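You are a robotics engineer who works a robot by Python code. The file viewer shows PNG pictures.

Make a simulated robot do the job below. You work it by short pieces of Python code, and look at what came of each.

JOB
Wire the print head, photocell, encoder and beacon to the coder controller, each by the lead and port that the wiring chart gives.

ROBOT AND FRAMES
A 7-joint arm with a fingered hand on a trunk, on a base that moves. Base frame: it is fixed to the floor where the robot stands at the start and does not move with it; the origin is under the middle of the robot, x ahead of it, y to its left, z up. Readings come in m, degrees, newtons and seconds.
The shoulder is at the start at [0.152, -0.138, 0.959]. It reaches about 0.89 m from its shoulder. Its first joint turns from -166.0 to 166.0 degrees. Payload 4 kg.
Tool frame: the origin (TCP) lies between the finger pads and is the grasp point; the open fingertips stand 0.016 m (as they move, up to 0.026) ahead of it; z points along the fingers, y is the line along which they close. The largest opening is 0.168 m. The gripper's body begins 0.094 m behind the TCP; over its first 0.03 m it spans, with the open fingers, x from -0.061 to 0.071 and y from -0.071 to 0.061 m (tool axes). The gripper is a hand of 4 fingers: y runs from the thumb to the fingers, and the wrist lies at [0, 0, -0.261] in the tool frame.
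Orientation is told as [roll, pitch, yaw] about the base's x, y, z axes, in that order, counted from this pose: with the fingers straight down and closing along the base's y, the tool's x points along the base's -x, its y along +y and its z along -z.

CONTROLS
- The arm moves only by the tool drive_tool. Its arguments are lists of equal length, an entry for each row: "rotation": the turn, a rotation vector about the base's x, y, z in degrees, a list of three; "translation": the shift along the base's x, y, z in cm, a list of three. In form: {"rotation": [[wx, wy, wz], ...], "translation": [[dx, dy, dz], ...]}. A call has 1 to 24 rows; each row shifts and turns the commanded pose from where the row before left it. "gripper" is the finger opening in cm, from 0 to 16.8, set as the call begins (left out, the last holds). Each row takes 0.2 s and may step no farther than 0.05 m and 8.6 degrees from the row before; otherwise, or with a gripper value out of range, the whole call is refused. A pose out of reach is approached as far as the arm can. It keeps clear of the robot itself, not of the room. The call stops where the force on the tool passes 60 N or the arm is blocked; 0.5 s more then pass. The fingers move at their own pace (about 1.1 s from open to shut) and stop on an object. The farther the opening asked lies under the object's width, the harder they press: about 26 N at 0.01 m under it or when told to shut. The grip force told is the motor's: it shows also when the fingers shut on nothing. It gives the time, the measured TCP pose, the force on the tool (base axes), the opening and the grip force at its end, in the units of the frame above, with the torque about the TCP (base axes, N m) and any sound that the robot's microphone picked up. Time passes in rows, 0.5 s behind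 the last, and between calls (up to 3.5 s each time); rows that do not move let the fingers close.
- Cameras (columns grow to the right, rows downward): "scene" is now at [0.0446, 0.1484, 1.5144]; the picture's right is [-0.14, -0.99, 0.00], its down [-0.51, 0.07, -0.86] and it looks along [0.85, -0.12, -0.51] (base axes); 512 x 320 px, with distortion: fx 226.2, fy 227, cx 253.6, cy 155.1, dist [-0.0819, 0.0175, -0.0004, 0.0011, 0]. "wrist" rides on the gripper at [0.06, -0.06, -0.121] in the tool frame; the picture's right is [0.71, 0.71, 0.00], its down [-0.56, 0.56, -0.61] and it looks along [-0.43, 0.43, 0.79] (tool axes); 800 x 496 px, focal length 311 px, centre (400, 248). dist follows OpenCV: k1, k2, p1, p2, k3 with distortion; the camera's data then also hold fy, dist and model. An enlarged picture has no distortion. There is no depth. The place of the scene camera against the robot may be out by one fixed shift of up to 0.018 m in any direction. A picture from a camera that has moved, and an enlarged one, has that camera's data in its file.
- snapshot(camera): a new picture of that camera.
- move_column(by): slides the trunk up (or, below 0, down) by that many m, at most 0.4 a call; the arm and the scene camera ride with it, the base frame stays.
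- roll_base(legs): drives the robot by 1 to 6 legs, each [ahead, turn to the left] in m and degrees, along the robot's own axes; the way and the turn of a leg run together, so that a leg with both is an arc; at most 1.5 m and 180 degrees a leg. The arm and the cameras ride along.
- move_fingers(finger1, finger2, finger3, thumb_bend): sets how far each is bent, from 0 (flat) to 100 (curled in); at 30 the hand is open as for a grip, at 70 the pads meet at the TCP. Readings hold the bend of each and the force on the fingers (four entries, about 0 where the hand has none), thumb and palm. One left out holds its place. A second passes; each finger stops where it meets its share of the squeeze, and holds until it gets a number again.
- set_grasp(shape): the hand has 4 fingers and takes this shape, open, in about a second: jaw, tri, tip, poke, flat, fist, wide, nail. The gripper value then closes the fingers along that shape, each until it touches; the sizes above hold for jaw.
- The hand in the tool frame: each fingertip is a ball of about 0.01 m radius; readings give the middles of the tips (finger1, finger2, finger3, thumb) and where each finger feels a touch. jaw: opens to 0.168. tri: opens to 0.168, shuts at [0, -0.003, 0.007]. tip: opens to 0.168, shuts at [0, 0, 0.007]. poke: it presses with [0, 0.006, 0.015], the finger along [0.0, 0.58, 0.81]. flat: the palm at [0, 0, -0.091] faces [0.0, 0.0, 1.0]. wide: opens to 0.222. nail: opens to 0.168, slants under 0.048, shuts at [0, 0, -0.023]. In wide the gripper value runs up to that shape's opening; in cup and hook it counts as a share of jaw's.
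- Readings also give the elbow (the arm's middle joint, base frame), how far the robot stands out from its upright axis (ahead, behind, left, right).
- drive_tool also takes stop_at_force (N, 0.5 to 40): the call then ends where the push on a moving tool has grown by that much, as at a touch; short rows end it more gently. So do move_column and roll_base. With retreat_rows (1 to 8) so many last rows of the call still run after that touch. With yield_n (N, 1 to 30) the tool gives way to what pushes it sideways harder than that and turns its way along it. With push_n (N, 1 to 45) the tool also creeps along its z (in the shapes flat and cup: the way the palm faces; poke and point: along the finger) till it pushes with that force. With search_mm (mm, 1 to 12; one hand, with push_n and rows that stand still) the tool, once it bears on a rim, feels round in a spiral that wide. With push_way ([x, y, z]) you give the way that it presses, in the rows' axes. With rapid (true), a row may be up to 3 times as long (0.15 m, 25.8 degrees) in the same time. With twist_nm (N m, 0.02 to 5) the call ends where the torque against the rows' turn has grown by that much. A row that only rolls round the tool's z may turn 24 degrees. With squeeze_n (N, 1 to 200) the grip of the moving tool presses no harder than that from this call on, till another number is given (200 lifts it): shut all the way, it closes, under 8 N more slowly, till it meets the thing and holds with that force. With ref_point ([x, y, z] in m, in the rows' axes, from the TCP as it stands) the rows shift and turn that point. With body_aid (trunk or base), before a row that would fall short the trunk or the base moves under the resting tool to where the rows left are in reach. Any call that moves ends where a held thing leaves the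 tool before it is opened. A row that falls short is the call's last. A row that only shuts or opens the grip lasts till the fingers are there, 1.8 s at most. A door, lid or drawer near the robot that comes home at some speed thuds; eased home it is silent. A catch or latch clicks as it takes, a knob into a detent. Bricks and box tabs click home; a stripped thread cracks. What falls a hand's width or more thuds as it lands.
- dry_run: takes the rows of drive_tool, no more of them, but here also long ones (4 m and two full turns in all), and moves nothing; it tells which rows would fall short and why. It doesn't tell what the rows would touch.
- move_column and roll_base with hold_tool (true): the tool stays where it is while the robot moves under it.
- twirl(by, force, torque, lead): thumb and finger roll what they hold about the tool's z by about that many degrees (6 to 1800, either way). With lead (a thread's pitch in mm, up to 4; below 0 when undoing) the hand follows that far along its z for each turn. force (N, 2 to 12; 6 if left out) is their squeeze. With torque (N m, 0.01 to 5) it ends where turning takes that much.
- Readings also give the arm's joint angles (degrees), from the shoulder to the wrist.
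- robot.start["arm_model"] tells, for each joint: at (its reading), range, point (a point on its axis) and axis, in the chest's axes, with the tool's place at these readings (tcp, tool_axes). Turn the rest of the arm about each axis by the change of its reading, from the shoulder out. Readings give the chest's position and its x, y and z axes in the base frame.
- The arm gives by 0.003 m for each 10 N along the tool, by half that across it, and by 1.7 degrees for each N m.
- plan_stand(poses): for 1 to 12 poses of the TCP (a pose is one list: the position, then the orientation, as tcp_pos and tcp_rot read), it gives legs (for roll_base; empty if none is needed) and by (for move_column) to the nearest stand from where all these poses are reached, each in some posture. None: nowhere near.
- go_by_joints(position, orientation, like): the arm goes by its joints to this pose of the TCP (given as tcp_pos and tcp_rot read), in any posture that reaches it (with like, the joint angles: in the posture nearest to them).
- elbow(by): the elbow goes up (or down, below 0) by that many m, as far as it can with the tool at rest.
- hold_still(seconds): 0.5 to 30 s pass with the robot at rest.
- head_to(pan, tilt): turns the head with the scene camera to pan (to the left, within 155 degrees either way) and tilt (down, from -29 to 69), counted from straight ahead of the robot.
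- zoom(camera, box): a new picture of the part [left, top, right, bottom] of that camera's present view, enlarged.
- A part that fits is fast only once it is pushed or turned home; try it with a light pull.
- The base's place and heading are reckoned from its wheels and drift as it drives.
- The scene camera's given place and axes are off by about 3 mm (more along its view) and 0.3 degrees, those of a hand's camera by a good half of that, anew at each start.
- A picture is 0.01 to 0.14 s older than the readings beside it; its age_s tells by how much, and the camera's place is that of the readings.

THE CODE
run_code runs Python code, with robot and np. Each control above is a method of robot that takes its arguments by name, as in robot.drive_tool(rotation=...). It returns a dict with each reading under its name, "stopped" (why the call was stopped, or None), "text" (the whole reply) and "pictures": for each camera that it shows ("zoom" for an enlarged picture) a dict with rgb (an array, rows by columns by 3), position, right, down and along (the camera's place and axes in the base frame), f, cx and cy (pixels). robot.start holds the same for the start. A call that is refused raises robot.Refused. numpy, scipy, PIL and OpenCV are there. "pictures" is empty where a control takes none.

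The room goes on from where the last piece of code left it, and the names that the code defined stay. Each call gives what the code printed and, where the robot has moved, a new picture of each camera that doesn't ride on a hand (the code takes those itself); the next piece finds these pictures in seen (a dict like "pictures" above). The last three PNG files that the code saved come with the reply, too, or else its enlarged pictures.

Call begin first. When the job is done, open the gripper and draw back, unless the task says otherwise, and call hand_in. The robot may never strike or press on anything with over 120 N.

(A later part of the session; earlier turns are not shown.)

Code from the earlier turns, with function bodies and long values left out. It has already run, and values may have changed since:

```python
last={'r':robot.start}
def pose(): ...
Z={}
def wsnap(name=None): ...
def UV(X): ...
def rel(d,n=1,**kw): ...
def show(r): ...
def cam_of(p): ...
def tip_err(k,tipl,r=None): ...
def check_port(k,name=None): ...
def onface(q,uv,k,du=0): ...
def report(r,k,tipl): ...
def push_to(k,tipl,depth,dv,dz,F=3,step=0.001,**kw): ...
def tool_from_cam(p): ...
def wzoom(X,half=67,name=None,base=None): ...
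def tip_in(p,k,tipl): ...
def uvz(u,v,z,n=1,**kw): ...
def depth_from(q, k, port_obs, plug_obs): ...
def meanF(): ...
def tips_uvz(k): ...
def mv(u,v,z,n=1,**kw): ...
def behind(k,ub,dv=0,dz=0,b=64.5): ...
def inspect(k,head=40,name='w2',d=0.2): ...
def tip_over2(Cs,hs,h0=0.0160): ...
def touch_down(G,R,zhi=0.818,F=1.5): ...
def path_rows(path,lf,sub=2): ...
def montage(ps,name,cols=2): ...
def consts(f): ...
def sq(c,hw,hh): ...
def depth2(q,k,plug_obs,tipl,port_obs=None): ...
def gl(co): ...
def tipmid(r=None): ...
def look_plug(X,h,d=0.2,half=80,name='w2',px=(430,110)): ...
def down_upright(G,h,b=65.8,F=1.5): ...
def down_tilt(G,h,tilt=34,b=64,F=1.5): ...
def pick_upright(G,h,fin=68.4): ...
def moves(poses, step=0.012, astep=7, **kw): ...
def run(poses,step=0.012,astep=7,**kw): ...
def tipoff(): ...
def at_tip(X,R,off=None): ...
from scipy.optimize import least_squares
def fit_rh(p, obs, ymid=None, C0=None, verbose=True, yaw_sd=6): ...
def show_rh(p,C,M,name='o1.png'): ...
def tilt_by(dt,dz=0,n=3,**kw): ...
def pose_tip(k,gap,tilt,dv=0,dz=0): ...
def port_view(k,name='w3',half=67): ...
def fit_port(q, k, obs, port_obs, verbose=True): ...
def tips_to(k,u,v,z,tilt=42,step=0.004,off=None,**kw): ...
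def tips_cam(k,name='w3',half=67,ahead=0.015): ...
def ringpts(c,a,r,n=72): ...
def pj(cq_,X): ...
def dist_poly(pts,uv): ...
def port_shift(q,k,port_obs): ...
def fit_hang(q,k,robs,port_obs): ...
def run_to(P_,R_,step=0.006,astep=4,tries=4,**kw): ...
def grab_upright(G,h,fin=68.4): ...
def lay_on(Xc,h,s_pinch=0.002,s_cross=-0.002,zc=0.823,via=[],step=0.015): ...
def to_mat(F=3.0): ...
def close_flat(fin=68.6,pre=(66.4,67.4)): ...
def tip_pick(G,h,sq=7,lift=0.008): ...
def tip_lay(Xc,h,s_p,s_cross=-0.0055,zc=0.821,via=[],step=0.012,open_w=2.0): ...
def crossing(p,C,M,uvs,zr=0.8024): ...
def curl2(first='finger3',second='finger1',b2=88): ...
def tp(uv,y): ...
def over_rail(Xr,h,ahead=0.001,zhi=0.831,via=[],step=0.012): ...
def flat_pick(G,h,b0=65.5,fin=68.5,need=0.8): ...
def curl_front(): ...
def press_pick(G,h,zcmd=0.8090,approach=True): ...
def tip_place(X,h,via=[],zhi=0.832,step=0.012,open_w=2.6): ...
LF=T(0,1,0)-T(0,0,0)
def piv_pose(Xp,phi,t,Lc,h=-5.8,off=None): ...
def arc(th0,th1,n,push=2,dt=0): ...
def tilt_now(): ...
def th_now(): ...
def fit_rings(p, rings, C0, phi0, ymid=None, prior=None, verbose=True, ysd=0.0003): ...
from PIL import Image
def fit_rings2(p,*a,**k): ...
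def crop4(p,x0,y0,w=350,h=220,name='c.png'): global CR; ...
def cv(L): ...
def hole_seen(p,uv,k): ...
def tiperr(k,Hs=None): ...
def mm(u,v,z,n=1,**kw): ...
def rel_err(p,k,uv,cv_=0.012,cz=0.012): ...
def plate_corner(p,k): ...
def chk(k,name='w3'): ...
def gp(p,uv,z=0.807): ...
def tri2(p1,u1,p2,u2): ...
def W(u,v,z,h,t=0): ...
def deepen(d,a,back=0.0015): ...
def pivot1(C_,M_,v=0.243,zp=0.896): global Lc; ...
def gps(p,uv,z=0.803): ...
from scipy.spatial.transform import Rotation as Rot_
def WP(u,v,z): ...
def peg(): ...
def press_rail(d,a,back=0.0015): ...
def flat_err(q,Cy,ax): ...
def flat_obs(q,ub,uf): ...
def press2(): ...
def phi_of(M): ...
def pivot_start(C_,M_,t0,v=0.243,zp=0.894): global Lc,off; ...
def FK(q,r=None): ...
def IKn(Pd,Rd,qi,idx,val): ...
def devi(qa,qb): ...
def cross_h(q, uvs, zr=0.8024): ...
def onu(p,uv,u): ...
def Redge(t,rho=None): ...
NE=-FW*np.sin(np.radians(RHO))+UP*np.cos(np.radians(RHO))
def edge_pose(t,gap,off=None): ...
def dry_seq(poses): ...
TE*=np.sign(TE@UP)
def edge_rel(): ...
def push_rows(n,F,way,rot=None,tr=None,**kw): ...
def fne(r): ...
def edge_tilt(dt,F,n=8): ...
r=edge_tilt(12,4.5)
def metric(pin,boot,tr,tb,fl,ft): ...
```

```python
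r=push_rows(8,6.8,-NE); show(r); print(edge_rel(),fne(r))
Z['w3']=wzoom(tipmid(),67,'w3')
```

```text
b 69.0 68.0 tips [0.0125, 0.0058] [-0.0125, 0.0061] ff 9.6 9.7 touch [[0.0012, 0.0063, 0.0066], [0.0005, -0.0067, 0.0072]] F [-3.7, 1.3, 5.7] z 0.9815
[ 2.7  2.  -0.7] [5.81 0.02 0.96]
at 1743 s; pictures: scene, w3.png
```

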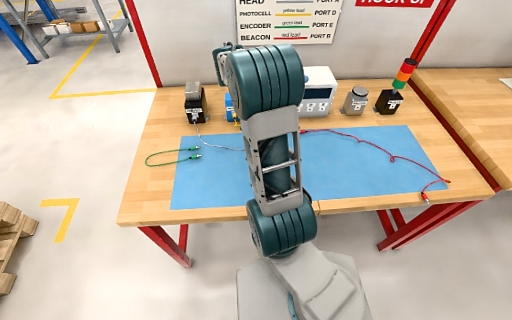

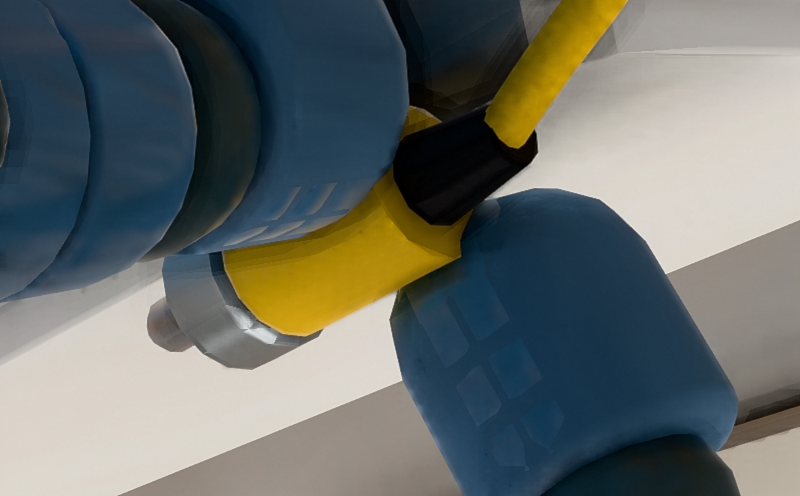

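```python
r=push_rows(5,8.5,-NE); show(r); print(edge_rel(),fne(r))
r=edge_tilt(10,8.5,n=10)
```

```text
b 69.0 68.0 tips [0.0125, 0.0058] [-0.0125, 0.0061] ff 9.7 9.7 touch [[0.0019, 0.0059, 0.0069], [-0.0005, -0.0077, 0.0073]] F [-4.9, 0.1, 5.1] z 0.9815
[ 2.7  2.  -0.5] [7.13 0.45 0.8 ]
 b 69.0 67.0 tips [0.012, 0.0048] [-0.0138, 0.0052] ff 5.7 5.3 touch [[-0.0004, 0.0056, 0.0052], [-0.0005, -0.0085, 0.0036]] F [0.6, -0.5, 1.4] z 0.9783
t 32.8 [ 0.9 -0.3 -0.9] [ 0.61  1.42 -0.44] None
at 1747 s; pictures: scene, w3.png
```

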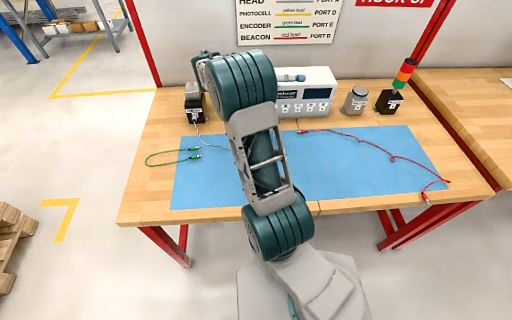

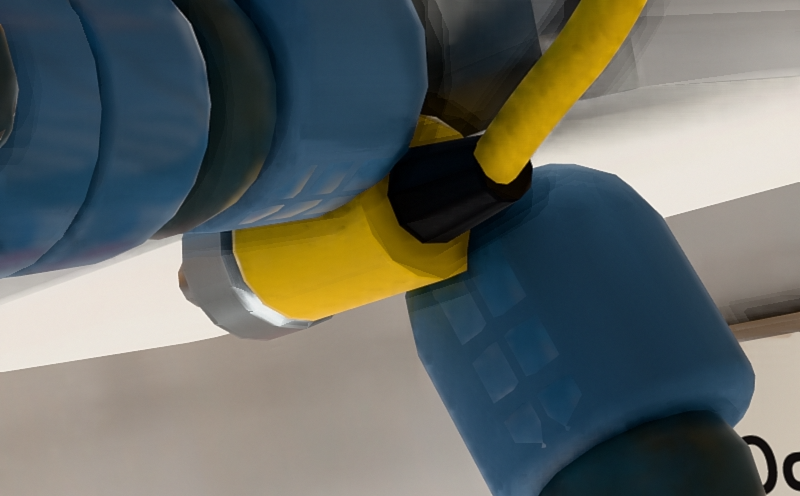

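```python
off=tipoff()
r=run([edge_pose(33,0.012),edge_pose(25,0.05),W(-0.14,0.12,1.0,-95.7,8),W(-0.22,0.10,0.93,-50,0),W(-0.25,0.06,0.87,-5.8,0),W(-0.25,0.06,0.835,-5.8,0)],step=0.02,astep=6)
show(r); print(r['joint angles'])
Z['w3']=wzoom(tipmid(),67,'w3')
zs=robot.zoom(camera='scene',box=[200,100,340,187])['pictures']['zoom']; Image.fromarray(zs['rgb']).save('s1.png')
```

```text
b 69.0 67.0 tips [0.012, 0.0048] [-0.0138, 0.0052] ff 5.5 5.4 touch [[0.0, 0.0061, 0.0051], [-0.0015, -0.0075, 0.0029]] F [0.1, -0.1, -0.3] z 0.8394
[-8.2, 17.7, 3.2, 137.3, -0.3, 39.6, -98.2]
at 1754 s; pictures: scene, w3.png, s1.png
```

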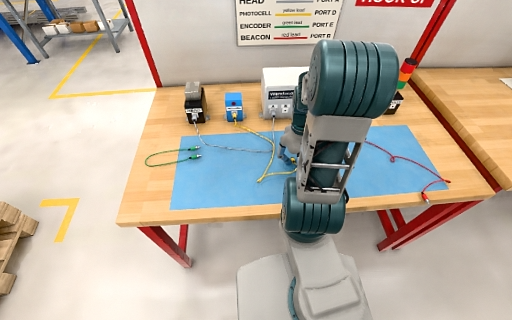

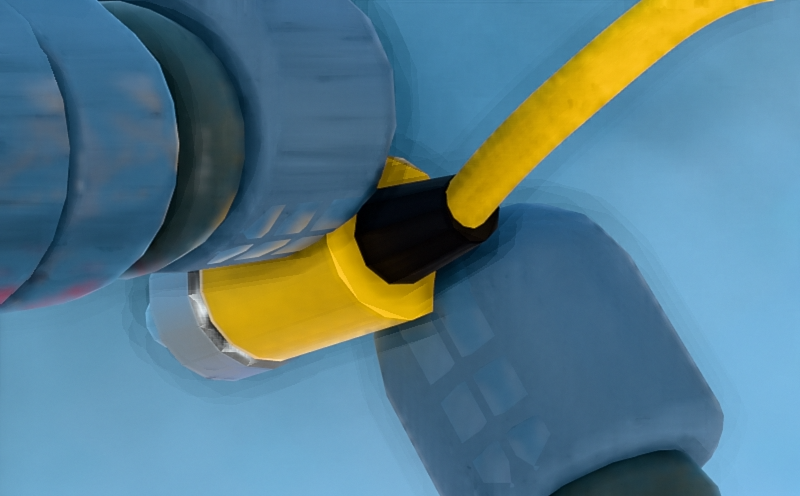

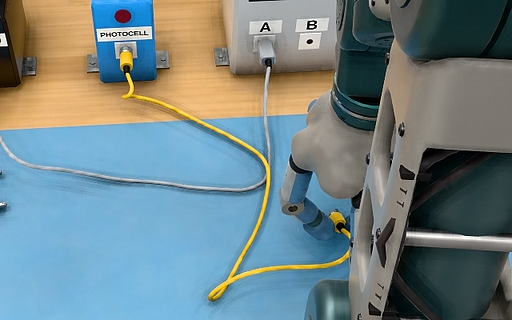

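```python
C_,M_=fit_rh(Z['w3'],[((168,318),0.0245),((472,211),-0.020)],yaw_sd=2)
for sq_ in (14,22):
    r=robot.drive_tool(rotation=[[0,0,0]]*2,translation=[[0,0,0]]*2,gripper=0,squeeze_n=sq_); last['r']=r
    show(r); print(r['bend'],r['grip_force'])
def side(f1=None,f3=None,n=5):
    kw={}
    if f1 is not None: kw['finger1']=f1
    if f3 is not None: kw['finger3']=f3
    for i in range(n):
        r=robot.move_fingers(**kw); last['r']=r
        b=r['bend']
        if (f1 is None or abs(b[0]-f1)<=1) and (f3 is None or abs(b[2]-f3)<=1): break
    print(r['bend'],r['fingertips'],r['finger forces'],r['touch']); return r
side(f3=56)
Z['w3']=wzoom(tipmid(),67,'w3')
```

```text
res [ 0.1  0.  -0.1 -0.1  0.  -0.5  0.3] C [-0.0073 -0.001   0.0076] rel pitch 30.0 yaw -0.9 pinch at -7.6 mm, tips above axis -1.4 mm
 b 69.0 67.0 tips [0.012, 0.0048] [-0.0131, 0.0049] ff 11.9 11.9 touch [[0.0002, 0.0064, 0.0042], [-0.0005, -0.0086, 0.0044]] F [-0.1, 0.2, 0.2] z 0.8399
[19.0, 69.0, 11.0, 67.0] 14.1
 b 70.0 67.0 tips [0.0114, 0.0048] [-0.0124, 0.0046] ff 18.9 18.7 touch [[0.0004, 0.0057, 0.0036], [-0.0012, -0.0082, 0.0042]] F [0.5, -0.3, 0.5] z 0.8399
[26.0, 70.0, 17.0, 67.0] 22.1
[27.0, 70.0, 56.0, 67.0] [[0.0981, -0.0003, 0.0053], [0.0006, 0.0114, 0.0048], [-0.0389, 0.0, 0.0063], [0.0004, -0.0136, 0.0049]] [0.0, 18.7, 0.1, 0.1, 18.1, 0.0] [None, [0.0005, 0.0049, 0.0037], None, [-0.0014, -0.0084, 0.0029]]
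at 1760 s; pictures: scene, w3.png
```

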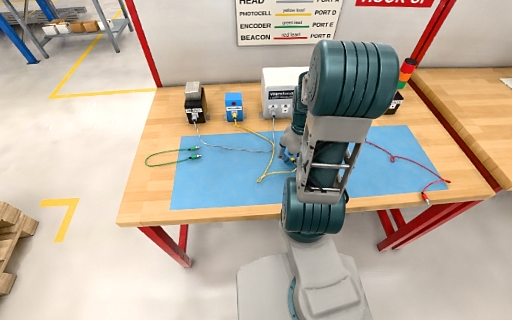

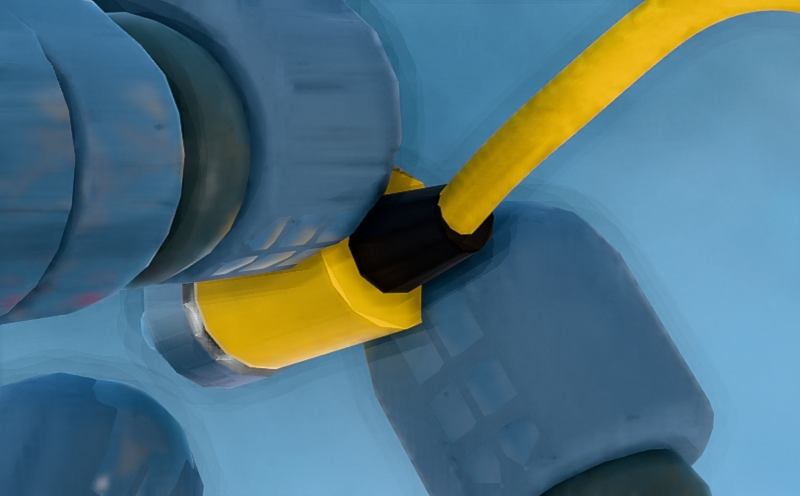

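```python
side(f3=60,n=2)
Z['w2']=wzoom(tipmid(),67,'w2')
side(f3=62,n=2)
Z['w3']=wzoom(tipmid(),67,'w3')
```

```text
[27.0, 68.0, 59.0, 68.0] [[0.0981, -0.0003, 0.0053], [0.0005, 0.0139, 0.006], [-0.033, -0.0008, 0.0066], [0.0001, -0.0101, 0.0037]] [0.0, 12.8, 1.6, 0.0, 14.1, 0.0] [None, [0.0002, 0.0084, 0.0041], [-0.0262, -0.0008, 0.0111], [-0.001, -0.0059, 0.0033]]
[27.0, 67.0, 61.0, 68.0] [[0.0981, -0.0003, 0.0053], [-0.0001, 0.0162, 0.0069], [-0.0266, -0.0001, 0.0093], [-0.0002, -0.0085, 0.0034]] [0.1, 11.8, 2.9, 0.0, 12.0, 0.0] [None, [-0.0014, 0.0104, 0.0054], [-0.0207, 0.0002, 0.0137], [-0.0006, -0.0029, 0.0037]]
at 1763 s; pictures: scene, w2.png, w3.png
```

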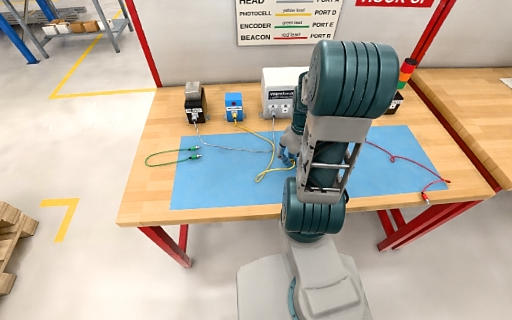

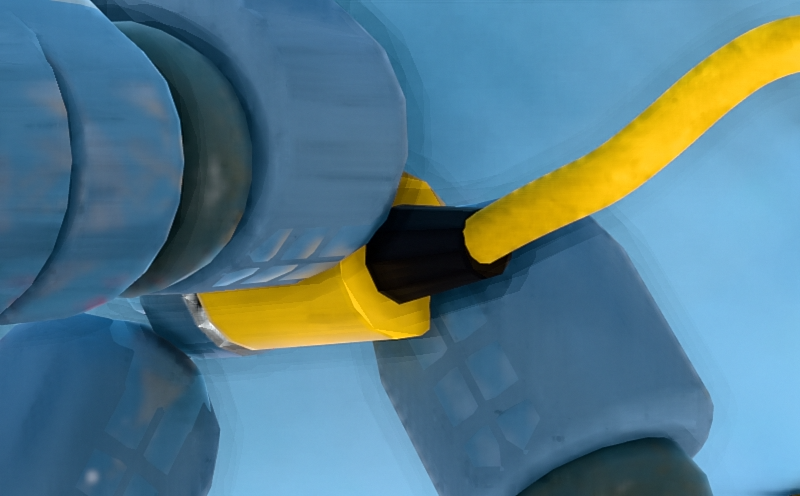

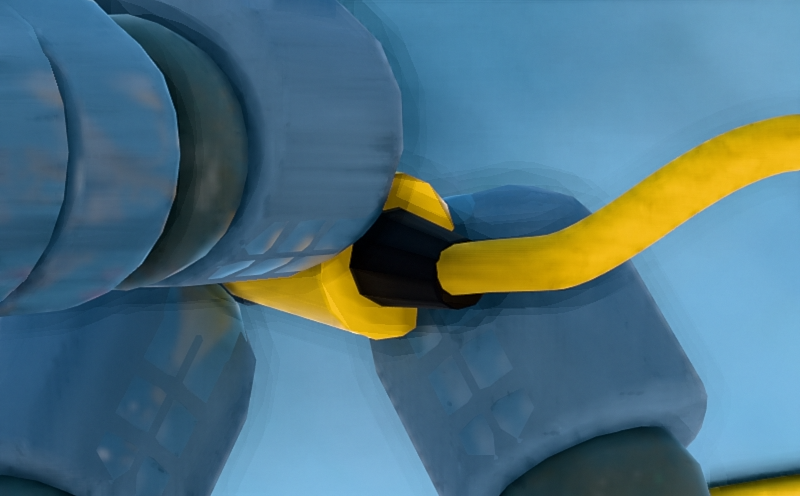

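```python
crop4(Z['w3'],200,140)
print(last['r']['text'])
```

```text
t: 1762.7
tcp_pos: [0.6732, -0.0735, 0.8399]
tcp_rot: [0.3, 0.0, -5.8]
force: [-0.6, -0.6, -0.3]
mean force: [0.1, 0.09, -0.38]
moment: [0.03, 0.0, 0.05]
gripper_width: 0.0831
grip_force: 13.4
shape: fingers
bend: [27.0, 67.0, 61.0, 68.0]
finger forces: [0.1, 11.8, 2.9, 0.0, 12.0, 0.0]
fingertips: [[0.0981, -0.0003, 0.0053], [-0.0001, 0.0162, 0.0069], [-0.0266, -0.0001, 0.0093], [-0.0002, -0.0085, 0.0034]]
touch: [-, [-0.0014, 0.0104, 0.0054], [-0.0207, 0.0002, 0.0137], [-0.0006, -0.0029, 0.0037]]
joint angles: [-8.3, 17.7, 3.0, 137.3, -0.3, 39.6, -98.1]
elbow: [0.4681, -0.0236, 1.3009]
trunk travel left (down, up): [-0.523, 0.067]
robot x, y, heading: [0.1941, -0.0133, -4.8]
stands out: [0.553, 0.26, 0.267, 0.267]
chest position: [0.1954, -0.0174, 1.0388]
chest axes: [[0.9966, -0.0822, 0.0], [0.0822, 0.9966, -0.0001], [0.0, 0.0001, 1.0]]
head pan, tilt: [-5.1, 52.1]
at 1763 s; pictures: c.png
```

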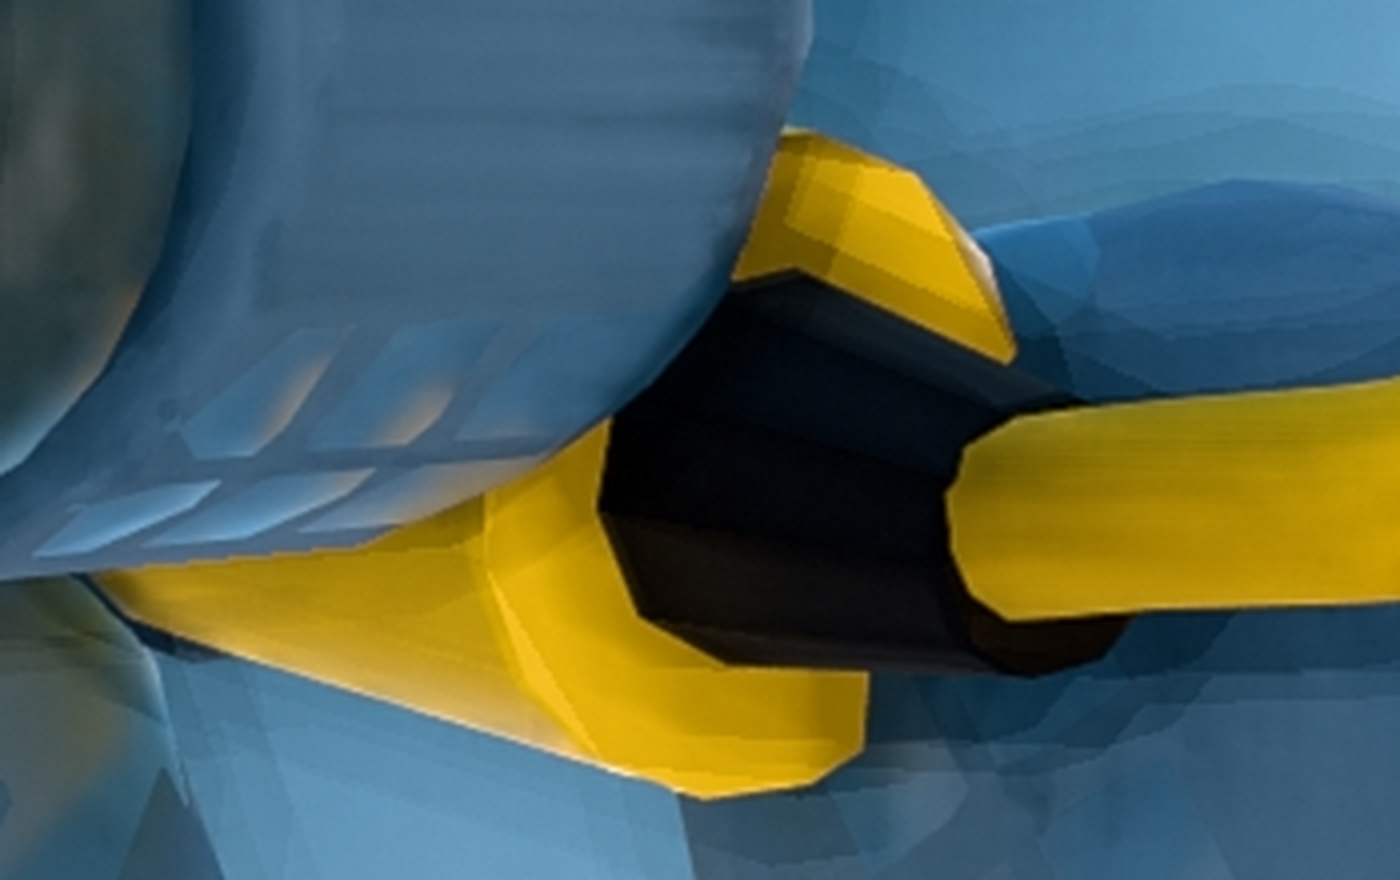

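```python
rear=cv([(805,130),(917,175),(990,262),(1018,352),(485,560),(525,690),(600,758),(705,798),(815,783)])
front=cv([(97,577),(135,618)])
bb=cv([(797,268),(598,513),(637,612),(727,663)])
be=cv([(972,645),(1035,675),(1100,660),(1130,620),(1080,402)])
C_,M_=fit_rings2(Z['w3'],[(-0.010,0.0068,rear),(0.010,0.0068,front),(-0.010,0.004,bb),(-0.020,0.0029,be)],[-0.005,0.003,0.009],52,prior=-0.007,ysd=0.0007)
show_rh(Z['w3'],C_,M_); print(tipoff())
```

```text
res [ 1.2  1.   0.4  0.6  0.1  1.3  0.6  0.6  0.3  0.3  0.4  1.1  0.1  0.4
  0.4  1.7  0.5  0.8  0.   1.7 -0.5 -2.3 -1.8  1. ] C [-0.0054  0.003   0.0078] pitch 49.4 yaw -5.5 pinch s -5.5 off -2.3 pin [-0.0229  0.0004  0.0282]
[-0.00015  0.00385  0.00515]
at 1763 s; pictures: o1.png
```

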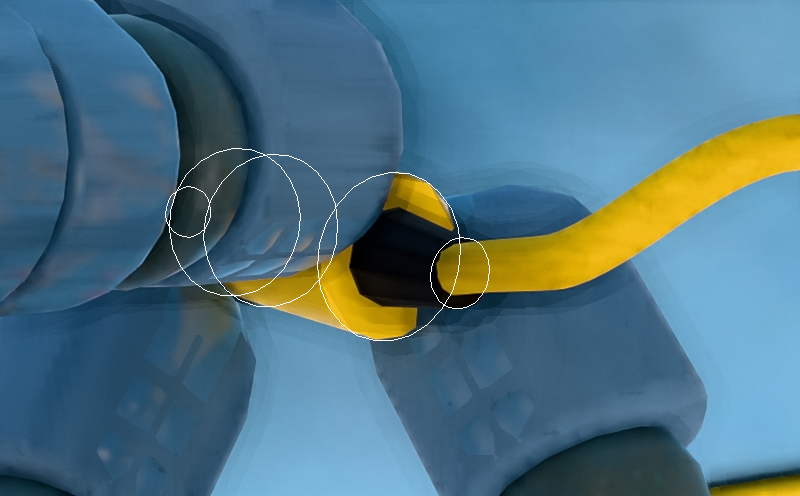

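```python
side(f3=64,n=1)
Z['w2']=wzoom(tipmid(),67,'w2')
crop4(Z['w2'],200,120)
```

```text
[27.0, 67.0, 64.0, 68.0] [[0.0981, -0.0003, 0.0053], [-0.0001, 0.0162, 0.0069], [-0.0232, 0.0002, 0.0069], [-0.0002, -0.0085, 0.0034]] [0.0, 11.2, 0.6, 0.1, 11.1, 0.0] [None, [0.0001, 0.0105, 0.0066], [-0.0162, 0.0006, 0.0132], [-0.0009, -0.0028, 0.0035]]
at 1764 s; pictures: scene, w2.png, c.png
```

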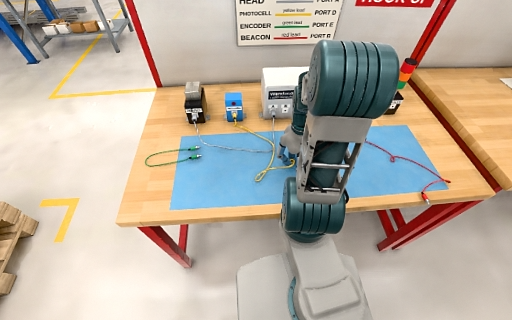

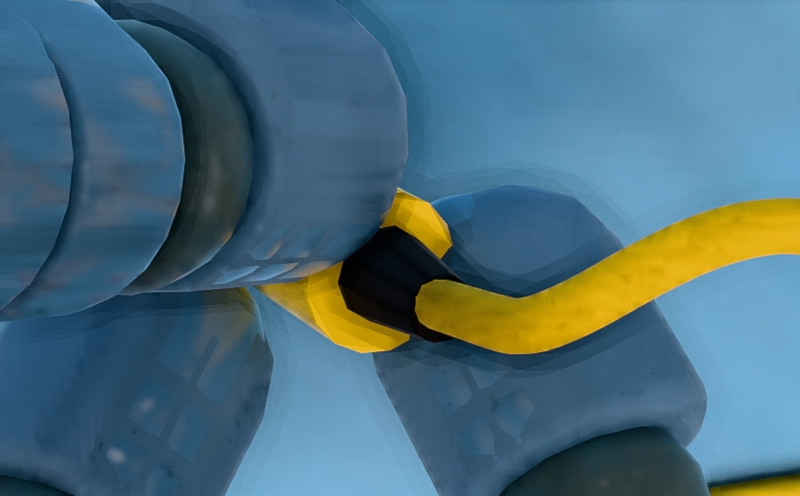

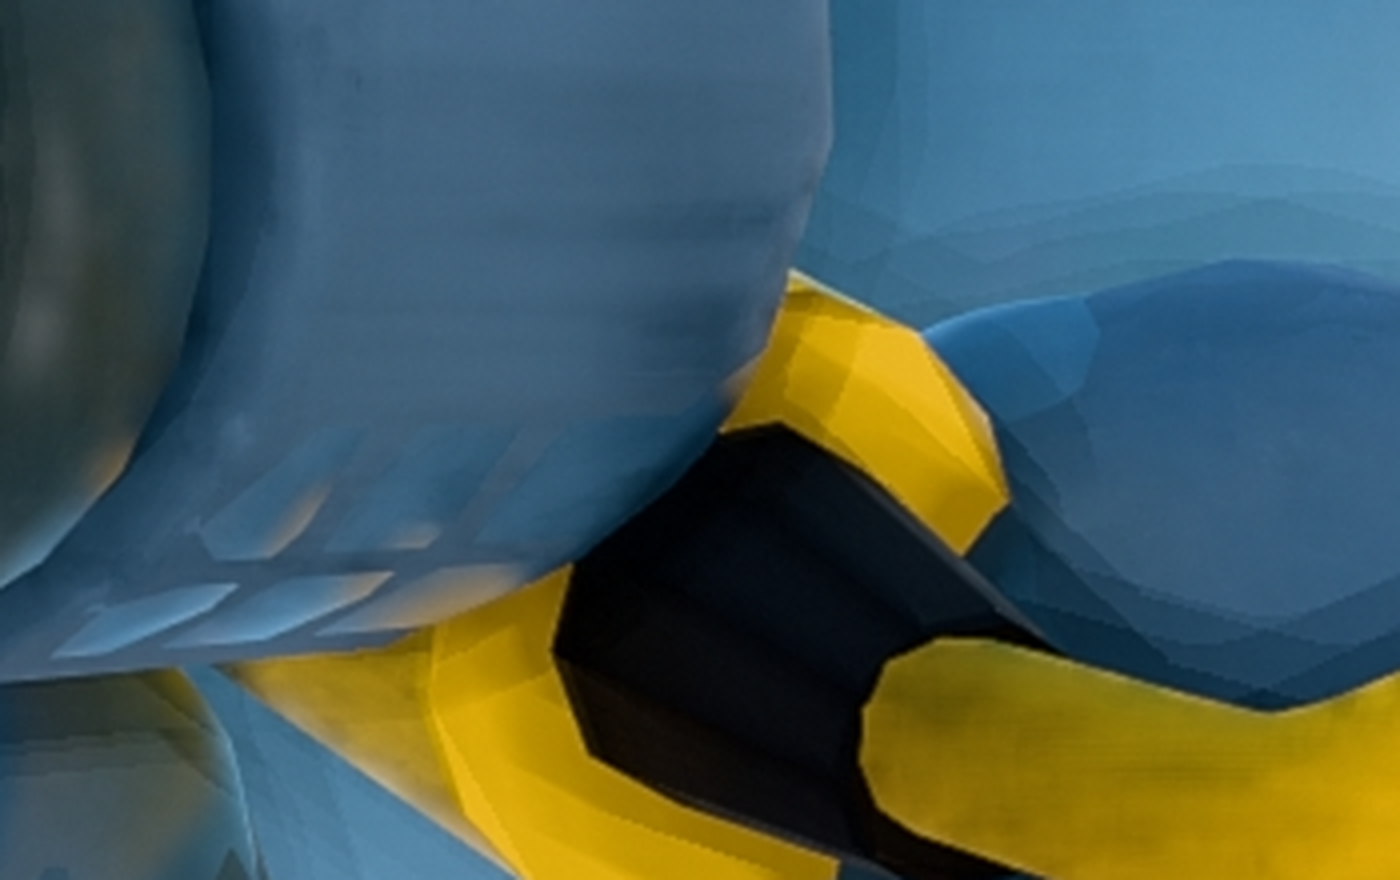

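```python
crop4(Z['w2'],200,160)
```

```text
at 1764 s; pictures: c.png
```

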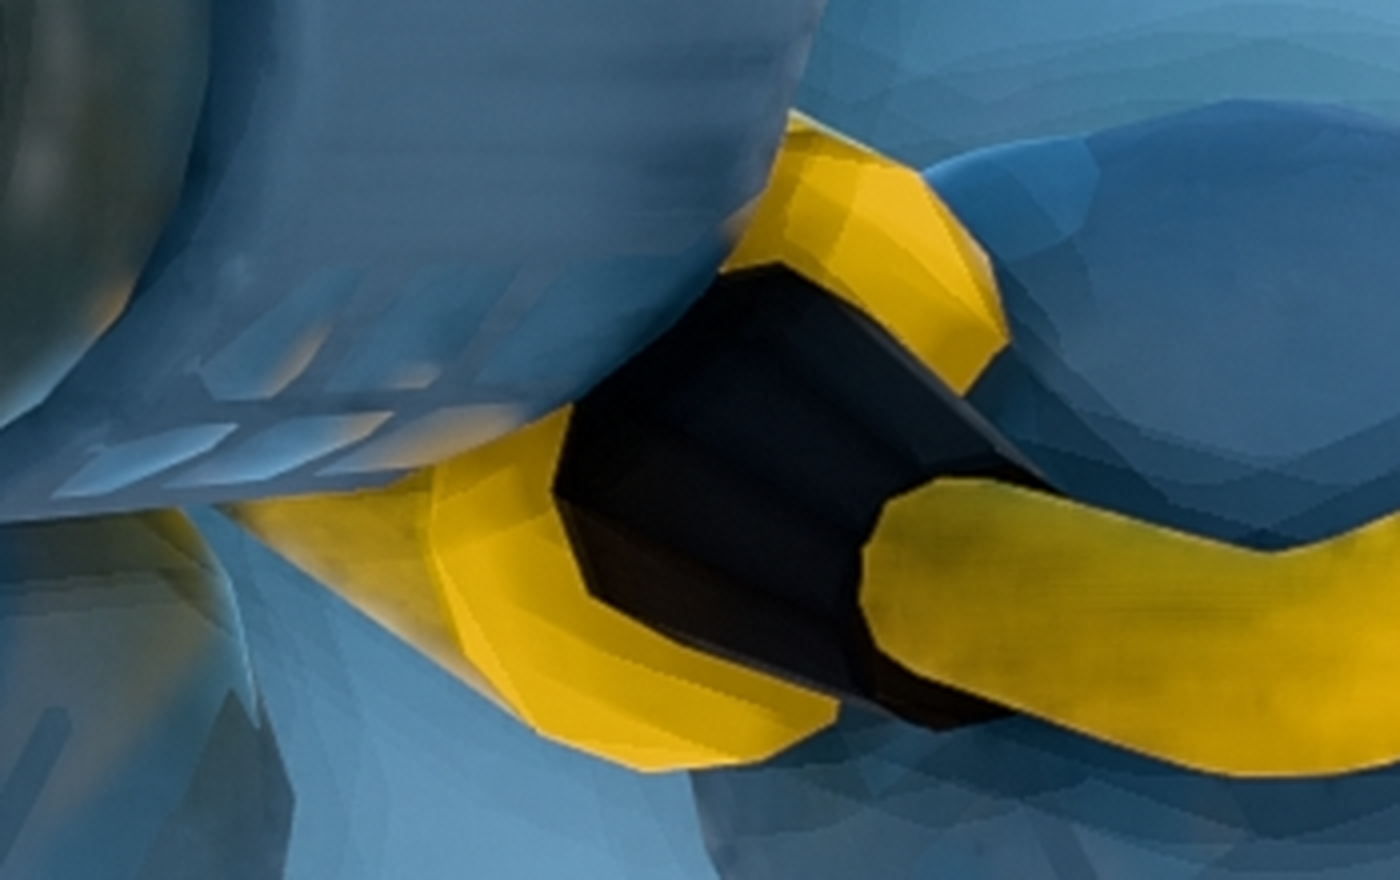

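```python
rear=cv([(800,125),(920,178),(990,265),(1008,338),(432,540),(465,650),(540,735),(650,772),(760,762),(835,718)])
bb=cv([(778,263),(553,492),(590,592),(680,640)])
be=cv([(868,695),(940,732),(1015,715),(1040,480),(850,640)])
front=cv([(215,507)])
def fit_rings3(p,rings,C0,phi0,prior,ysd=0.0007,yawsd=10):
    q=dict(cam_of(p)); P,R=p['tcp']; tm=tipoff()
    def mk(x):
        ph,yw=np.radians(x[3]),np.radians(x[4])
        a=np.array([-np.cos(ph)*np.cos(yw),np.sin(yw),np.sin(ph)*np.cos(yw)])
        b=np.array([0,1.,0]); b=b-a*(a@b); b/=np.linalg.norm(b)
        return x[:3]*1e-3,np.c_[a,b,np.cross(a,b)]
    tt=np.linspace(0,2*np.pi,73)
    def res(x):
        C,M=mk(x); out=[]
        for s,rad,uvs in rings:
            pts=C+M[:,0]*s+rad*(np.outer(np.cos(tt),M[:,1])+np.outer(np.sin(tt),M[:,2]))
            uv=pj(q,P+pts@R.T)
            for g in uvs:
                g=np.array(g,float); A,B=uv[:-1],uv[1:]; t=np.clip(((g-A)*(B-A)).sum(1)/((B-A)**2).sum(1),0,1)
                out.append(np.linalg.norm(A+(B-A)*t[:,None]-g,axis=1).min()/1.5)
        sp=(tm-C)@M[:,0]; Q=C+M[:,0]*sp
        out+=[(Q[1]-tm[1])/ysd,((tm-Q)@M[:,2])/0.004,x[4]/yawsd,(sp-prior)/0.002]
        return np.array(out)
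    o=least_squares(res,np.r_[np.array(C0)*1e3,phi0,0],x_scale=[1,1,1,2,2])
    C,M=mk(o.x); sp=(tm-C)@M[:,0]; Q=C+M[:,0]*sp
    print('rms %.1f'%np.sqrt(np.mean(o.fun[:-4]**2)),np.round(o.fun[-4:],1),'C',np.round(C,4),'pitch %.1f yaw %.1f pinch s %.1f off %.1f'%(o.x[3],o.x[4],sp*1e3,(tm-Q)@M[:,2]*1e3),'pin',np.round(C+M[:,0]*0.027,4))
    return C,M
C_,M_=fit_rings3(Z['w2'],[(-0.010,0.0068,rear),(-0.010,0.004,bb),(-0.020,0.0029,be)],[-0.005,0.003,0.009],65,-0.006)
show_rh(Z['w2'],C_,M_); print(tipoff())
```

```text
rms 0.9 [-1.1 -0.8 -0.8  0.8] C [-0.005   0.0025  0.0072] pitch 58.3 yaw -7.7 pinch s -4.4 off -3.1 pin [-0.0191 -0.0011  0.03  ]
[-0.00015  0.00385  0.00515]
at 1764 s; pictures: o1.png
```

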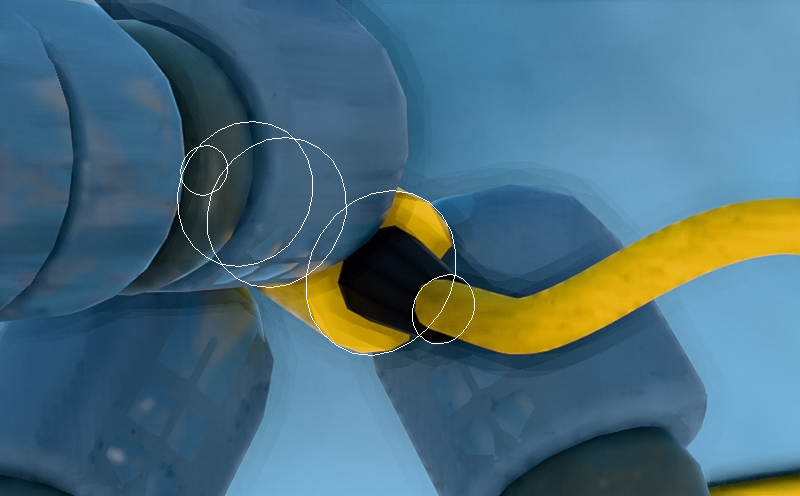

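```python
r=rel([0,0,0.004],1)
for sq_ in (16,26):
    r=robot.drive_tool(rotation=[[0,0,0]]*3,translation=[[0,0,0]]*3,gripper=0,squeeze_n=sq_); last['r']=r
    show(r); print(r['bend'],r['grip_force'],r['stopped'])
Z['w2']=wzoom(tipmid(),67,'w2')
crop4(Z['w2'],200,140)
```

```text
t 1764.7 pos [0.6719, -0.0735, 0.8452] rot [0.3, -0.1, -5.8] F [0.7, 0.0, -0.2] M [0.01, -0.02, 0.02] w 0.0831 gf 11.8 stop None
 b 67.0 68.0 tips [0.0148, 0.007] [-0.0104, 0.0054] ff 5.6 5.6 touch [[-0.0004, 0.0074, 0.0057], [-0.001, -0.0047, 0.0036]] F [-0.1, -0.4, 0.4] z 0.845
[24.0, 67.0, 26.0, 68.0] 7.3 None
 b 68.0 68.0 tips [0.0144, 0.0076] [-0.009, 0.0039] ff 10.7 10.8 touch [[-0.0017, 0.0081, 0.0058], [-0.0006, -0.0052, 0.0038]] F [-0.3, 0.4, -0.4] z 0.845
[27.0, 68.0, 27.0, 68.0] 11.5 None
at 1767 s; pictures: scene, w2.png, c.png
```

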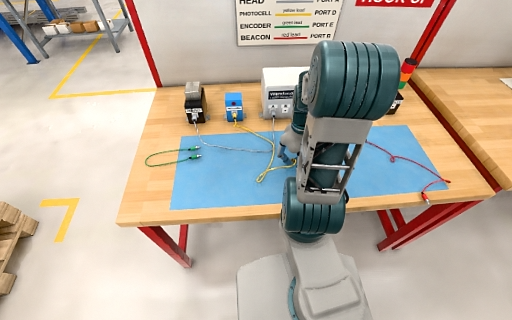

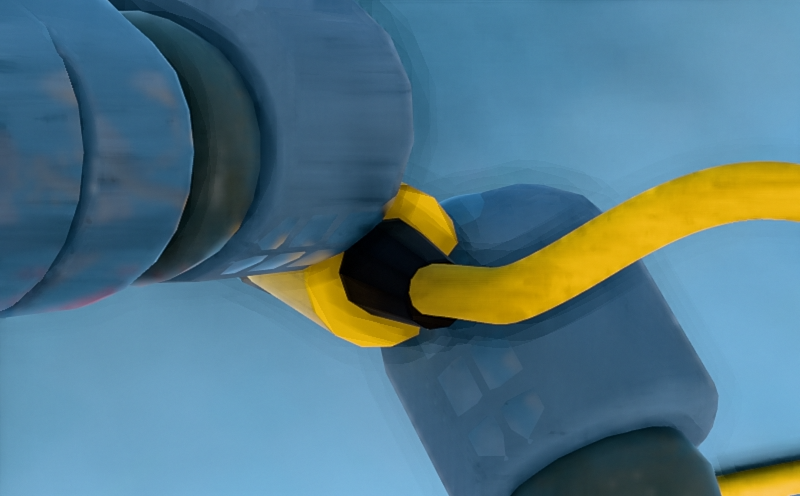

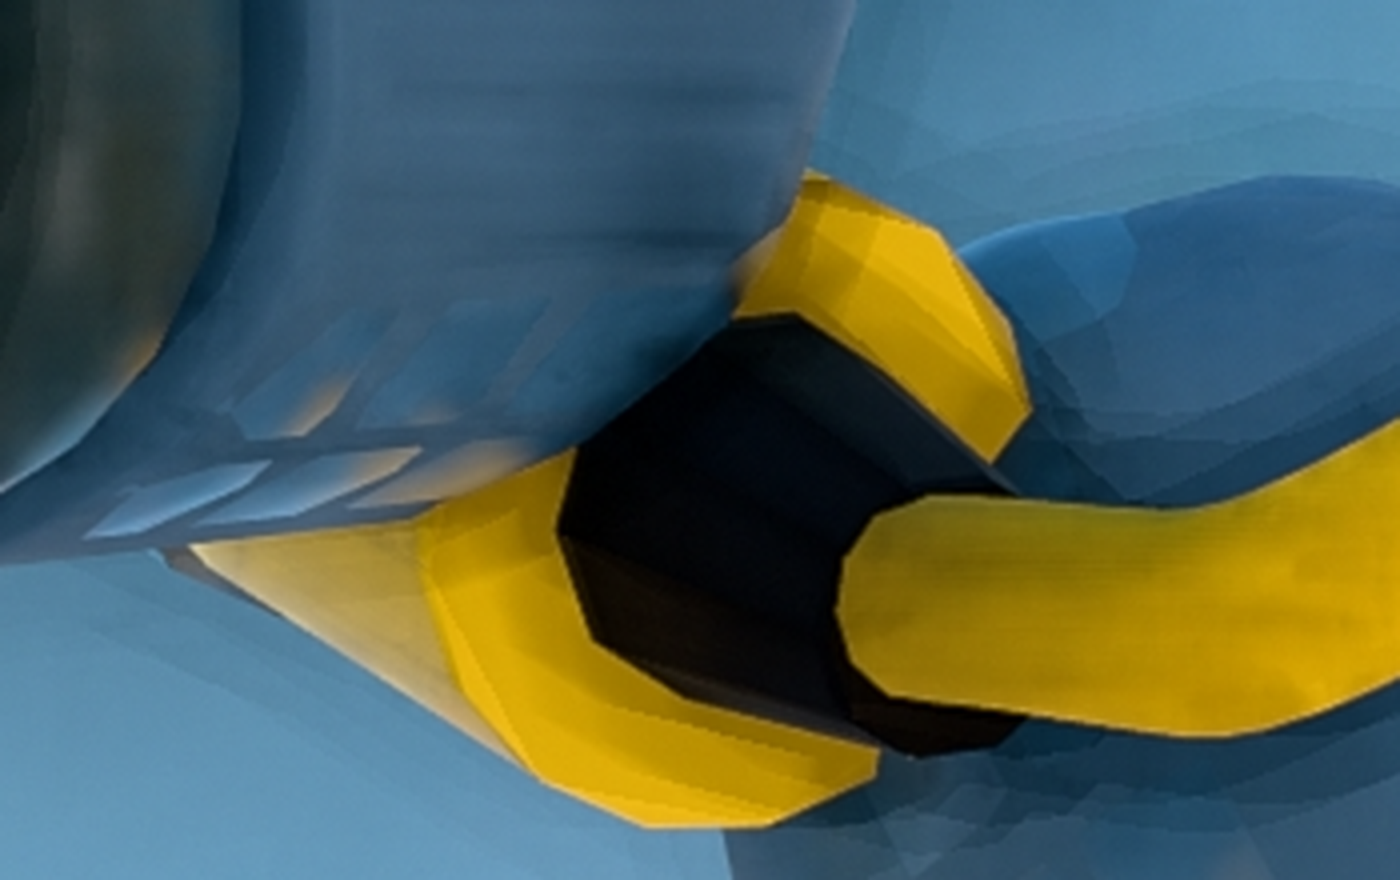

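```python
r=robot.drive_tool(rotation=[[0,0,0]]*5,translation=[[0,0,0]]*5); last['r']=r
show(r); print(r['bend'],r['grip_force'],r['gripper_width'],r['shape'])
r=robot.drive_tool(rotation=[[0,0,0]]*5,translation=[[0,0,0]]*5,gripper=0,squeeze_n=40); last['r']=r
show(r); print(r['bend'],r['grip_force'],r['gripper_width'],r['shape'])
Z['w2']=wzoom(tipmid(),67,'w2')
```

```text
b 68.0 68.0 tips [0.0144, 0.0076] [-0.009, 0.0039] ff 10.6 10.7 touch [[-0.0008, 0.0094, 0.0065], [-0.0011, -0.0041, 0.0041]] F [-0.4, -0.4, -0.2] z 0.845
[27.0, 68.0, 27.0, 68.0] 11.6 0.0096 tip
 b 68.0 68.0 tips [0.0157, 0.0068] [-0.009, 0.0039] ff 10.7 10.6 touch [[-0.0005, 0.0094, 0.0062], [-0.0011, -0.0039, 0.004]] F [0.4, 0.0, 0.5] z 0.845
[27.0, 68.0, 27.0, 68.0] 11.4 0.0097 tip
at 1769 s; pictures: scene, w2.png
```

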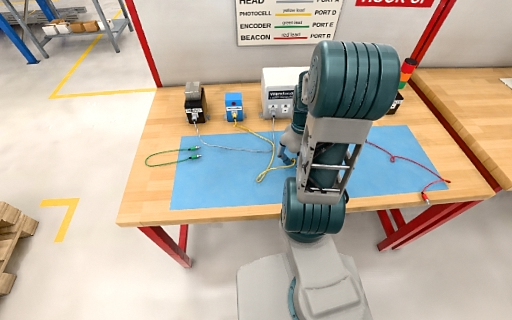

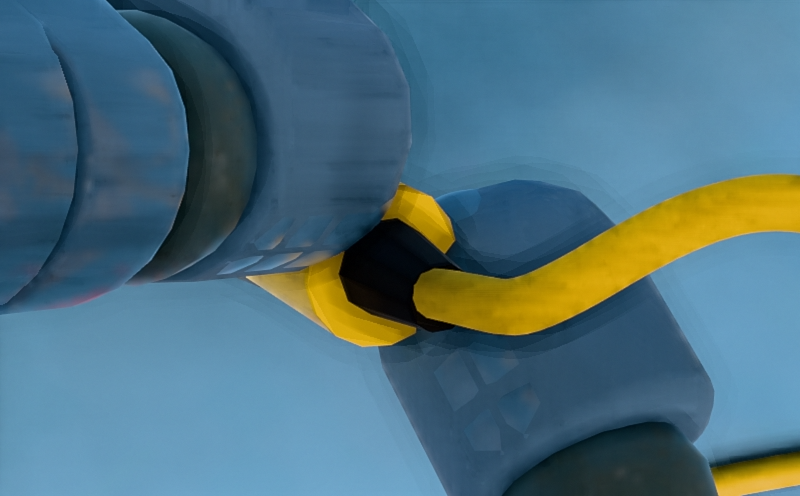

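```python
side(f1=57,f3=62,n=6)
Z['w2']=wzoom(tipmid(),67,'w2')
crop4(Z['w2'],200,150)
p=wsnap(); Image.fromarray(p['rgb']).save('ws.png')
```

```text
[56.0, 67.0, 62.0, 69.0] [[0.0385, -0.0008, 0.0076], [-0.0001, 0.0157, 0.0068], [-0.0274, 0.0004, 0.0068], [-0.0007, -0.009, 0.0039]] [0.0, 10.1, 0.1, 0.0, 10.0, 0.0] [None, [-0.0003, 0.009, 0.0061], None, [-0.0014, -0.0038, 0.0035]]
at 1773 s; pictures: scene, w2.png, c.png, ws.png
```

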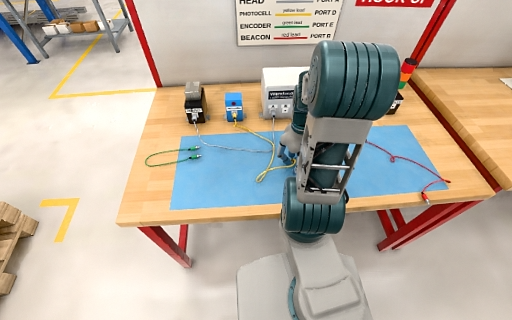

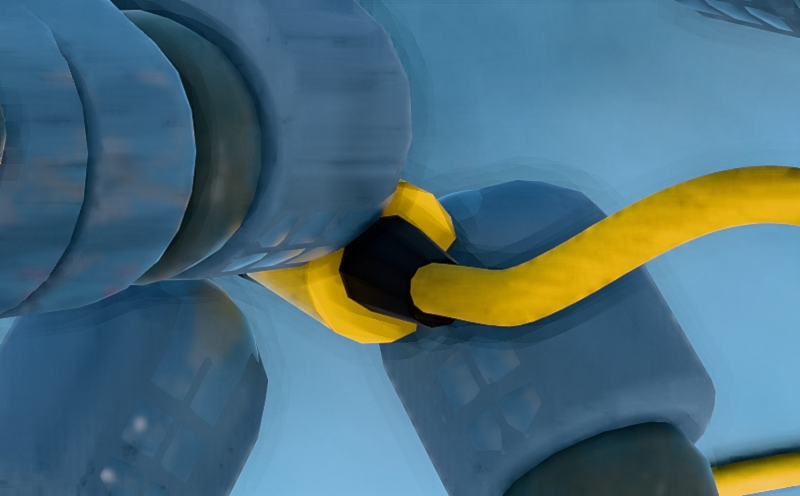

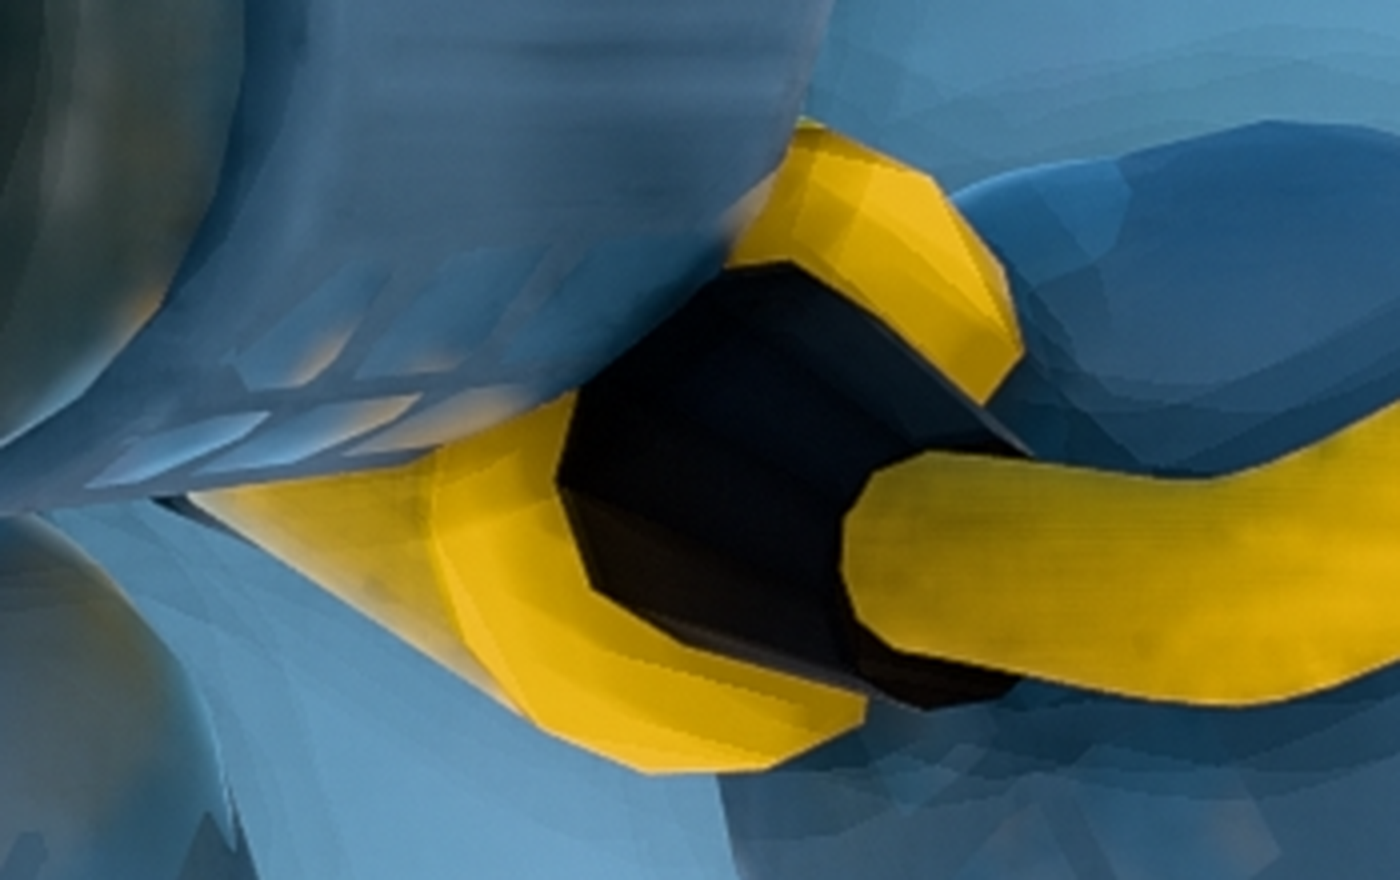

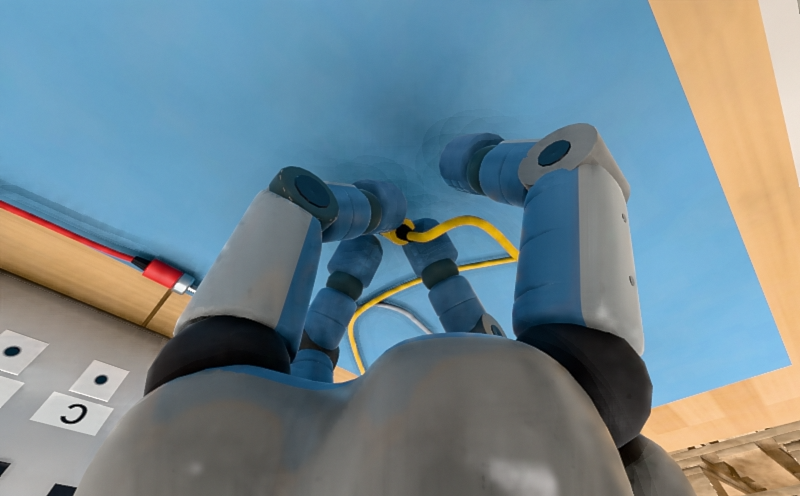

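```python
rear=cv([(818,122),(932,175),(1003,265),(1024,350),(432,520),(465,645),(535,725),(650,773),(765,768),(863,722)])
bb=cv([(788,260),(557,485),(592,588),(685,645)])
be=cv([(860,675),(928,710),(1000,698),(1030,455)])
front=cv([(188,495)])
C_,M_=fit_rings3(Z['w2'],[(-0.010,0.0068,rear),(0.010,0.0068,front),(-0.010,0.004,bb),(-0.020,0.0029,be)],[-0.005,0.003,0.008],57,-0.006)
show_rh(Z['w2'],C_,M_); print(tipoff())
def tool_y(p,uv,y):
    q=cam_of(p); P,R=tool_from_cam(p)
    d=R.T@(np.array(q['along'])+np.array(q['right'])*(uv[0]-q['cx'])/q['f']+np.array(q['down'])*(uv[1]-q['cy'])/q['f']); o=R.T@(np.array(q['position'])-P)
    return o+d*(y-o[1])/d[1]
for nm,uv,y in [('knuckle',(555,153),-0.012),('knuckle rim',(590,124),-0.010),('rim2',(622,160),0.0),('rim3',(632,200),0.005),('base',(652,390),0.0),('tip',(462,162),0)]:
    X=tool_y(p,uv,y); t=np.radians(57); print(nm,np.round(X,4),'height at 57: %.4f'%(0.05+(0.006-X[2])*np.cos(t)-X[0]*np.sin(t)))
```

```text
rms 0.9 [-1.8 -0.7 -0.3  0.8] C [-0.0051  0.0019  0.0075] pitch 58.2 yaw -2.9 pinch s -4.4 off -2.9 pin [-0.0193  0.0005  0.0304]
[-0.0004   0.00335  0.00535]
knuckle [ 0.068 -0.012 -0.048] height at 57: 0.0224
knuckle rim [ 0.0783 -0.01   -0.0437] height at 57: 0.0115
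rim2 [ 0.0788  0.     -0.0502] height at 57: 0.0146
rim3 [ 0.0746  0.005  -0.0587] height at 57: 0.0226
base [ 0.056   0.     -0.1004] height at 57: 0.0610
tip [0.0408 0.     0.0114] height at 57: 0.0129
at 1773 s; pictures: o1.png
```

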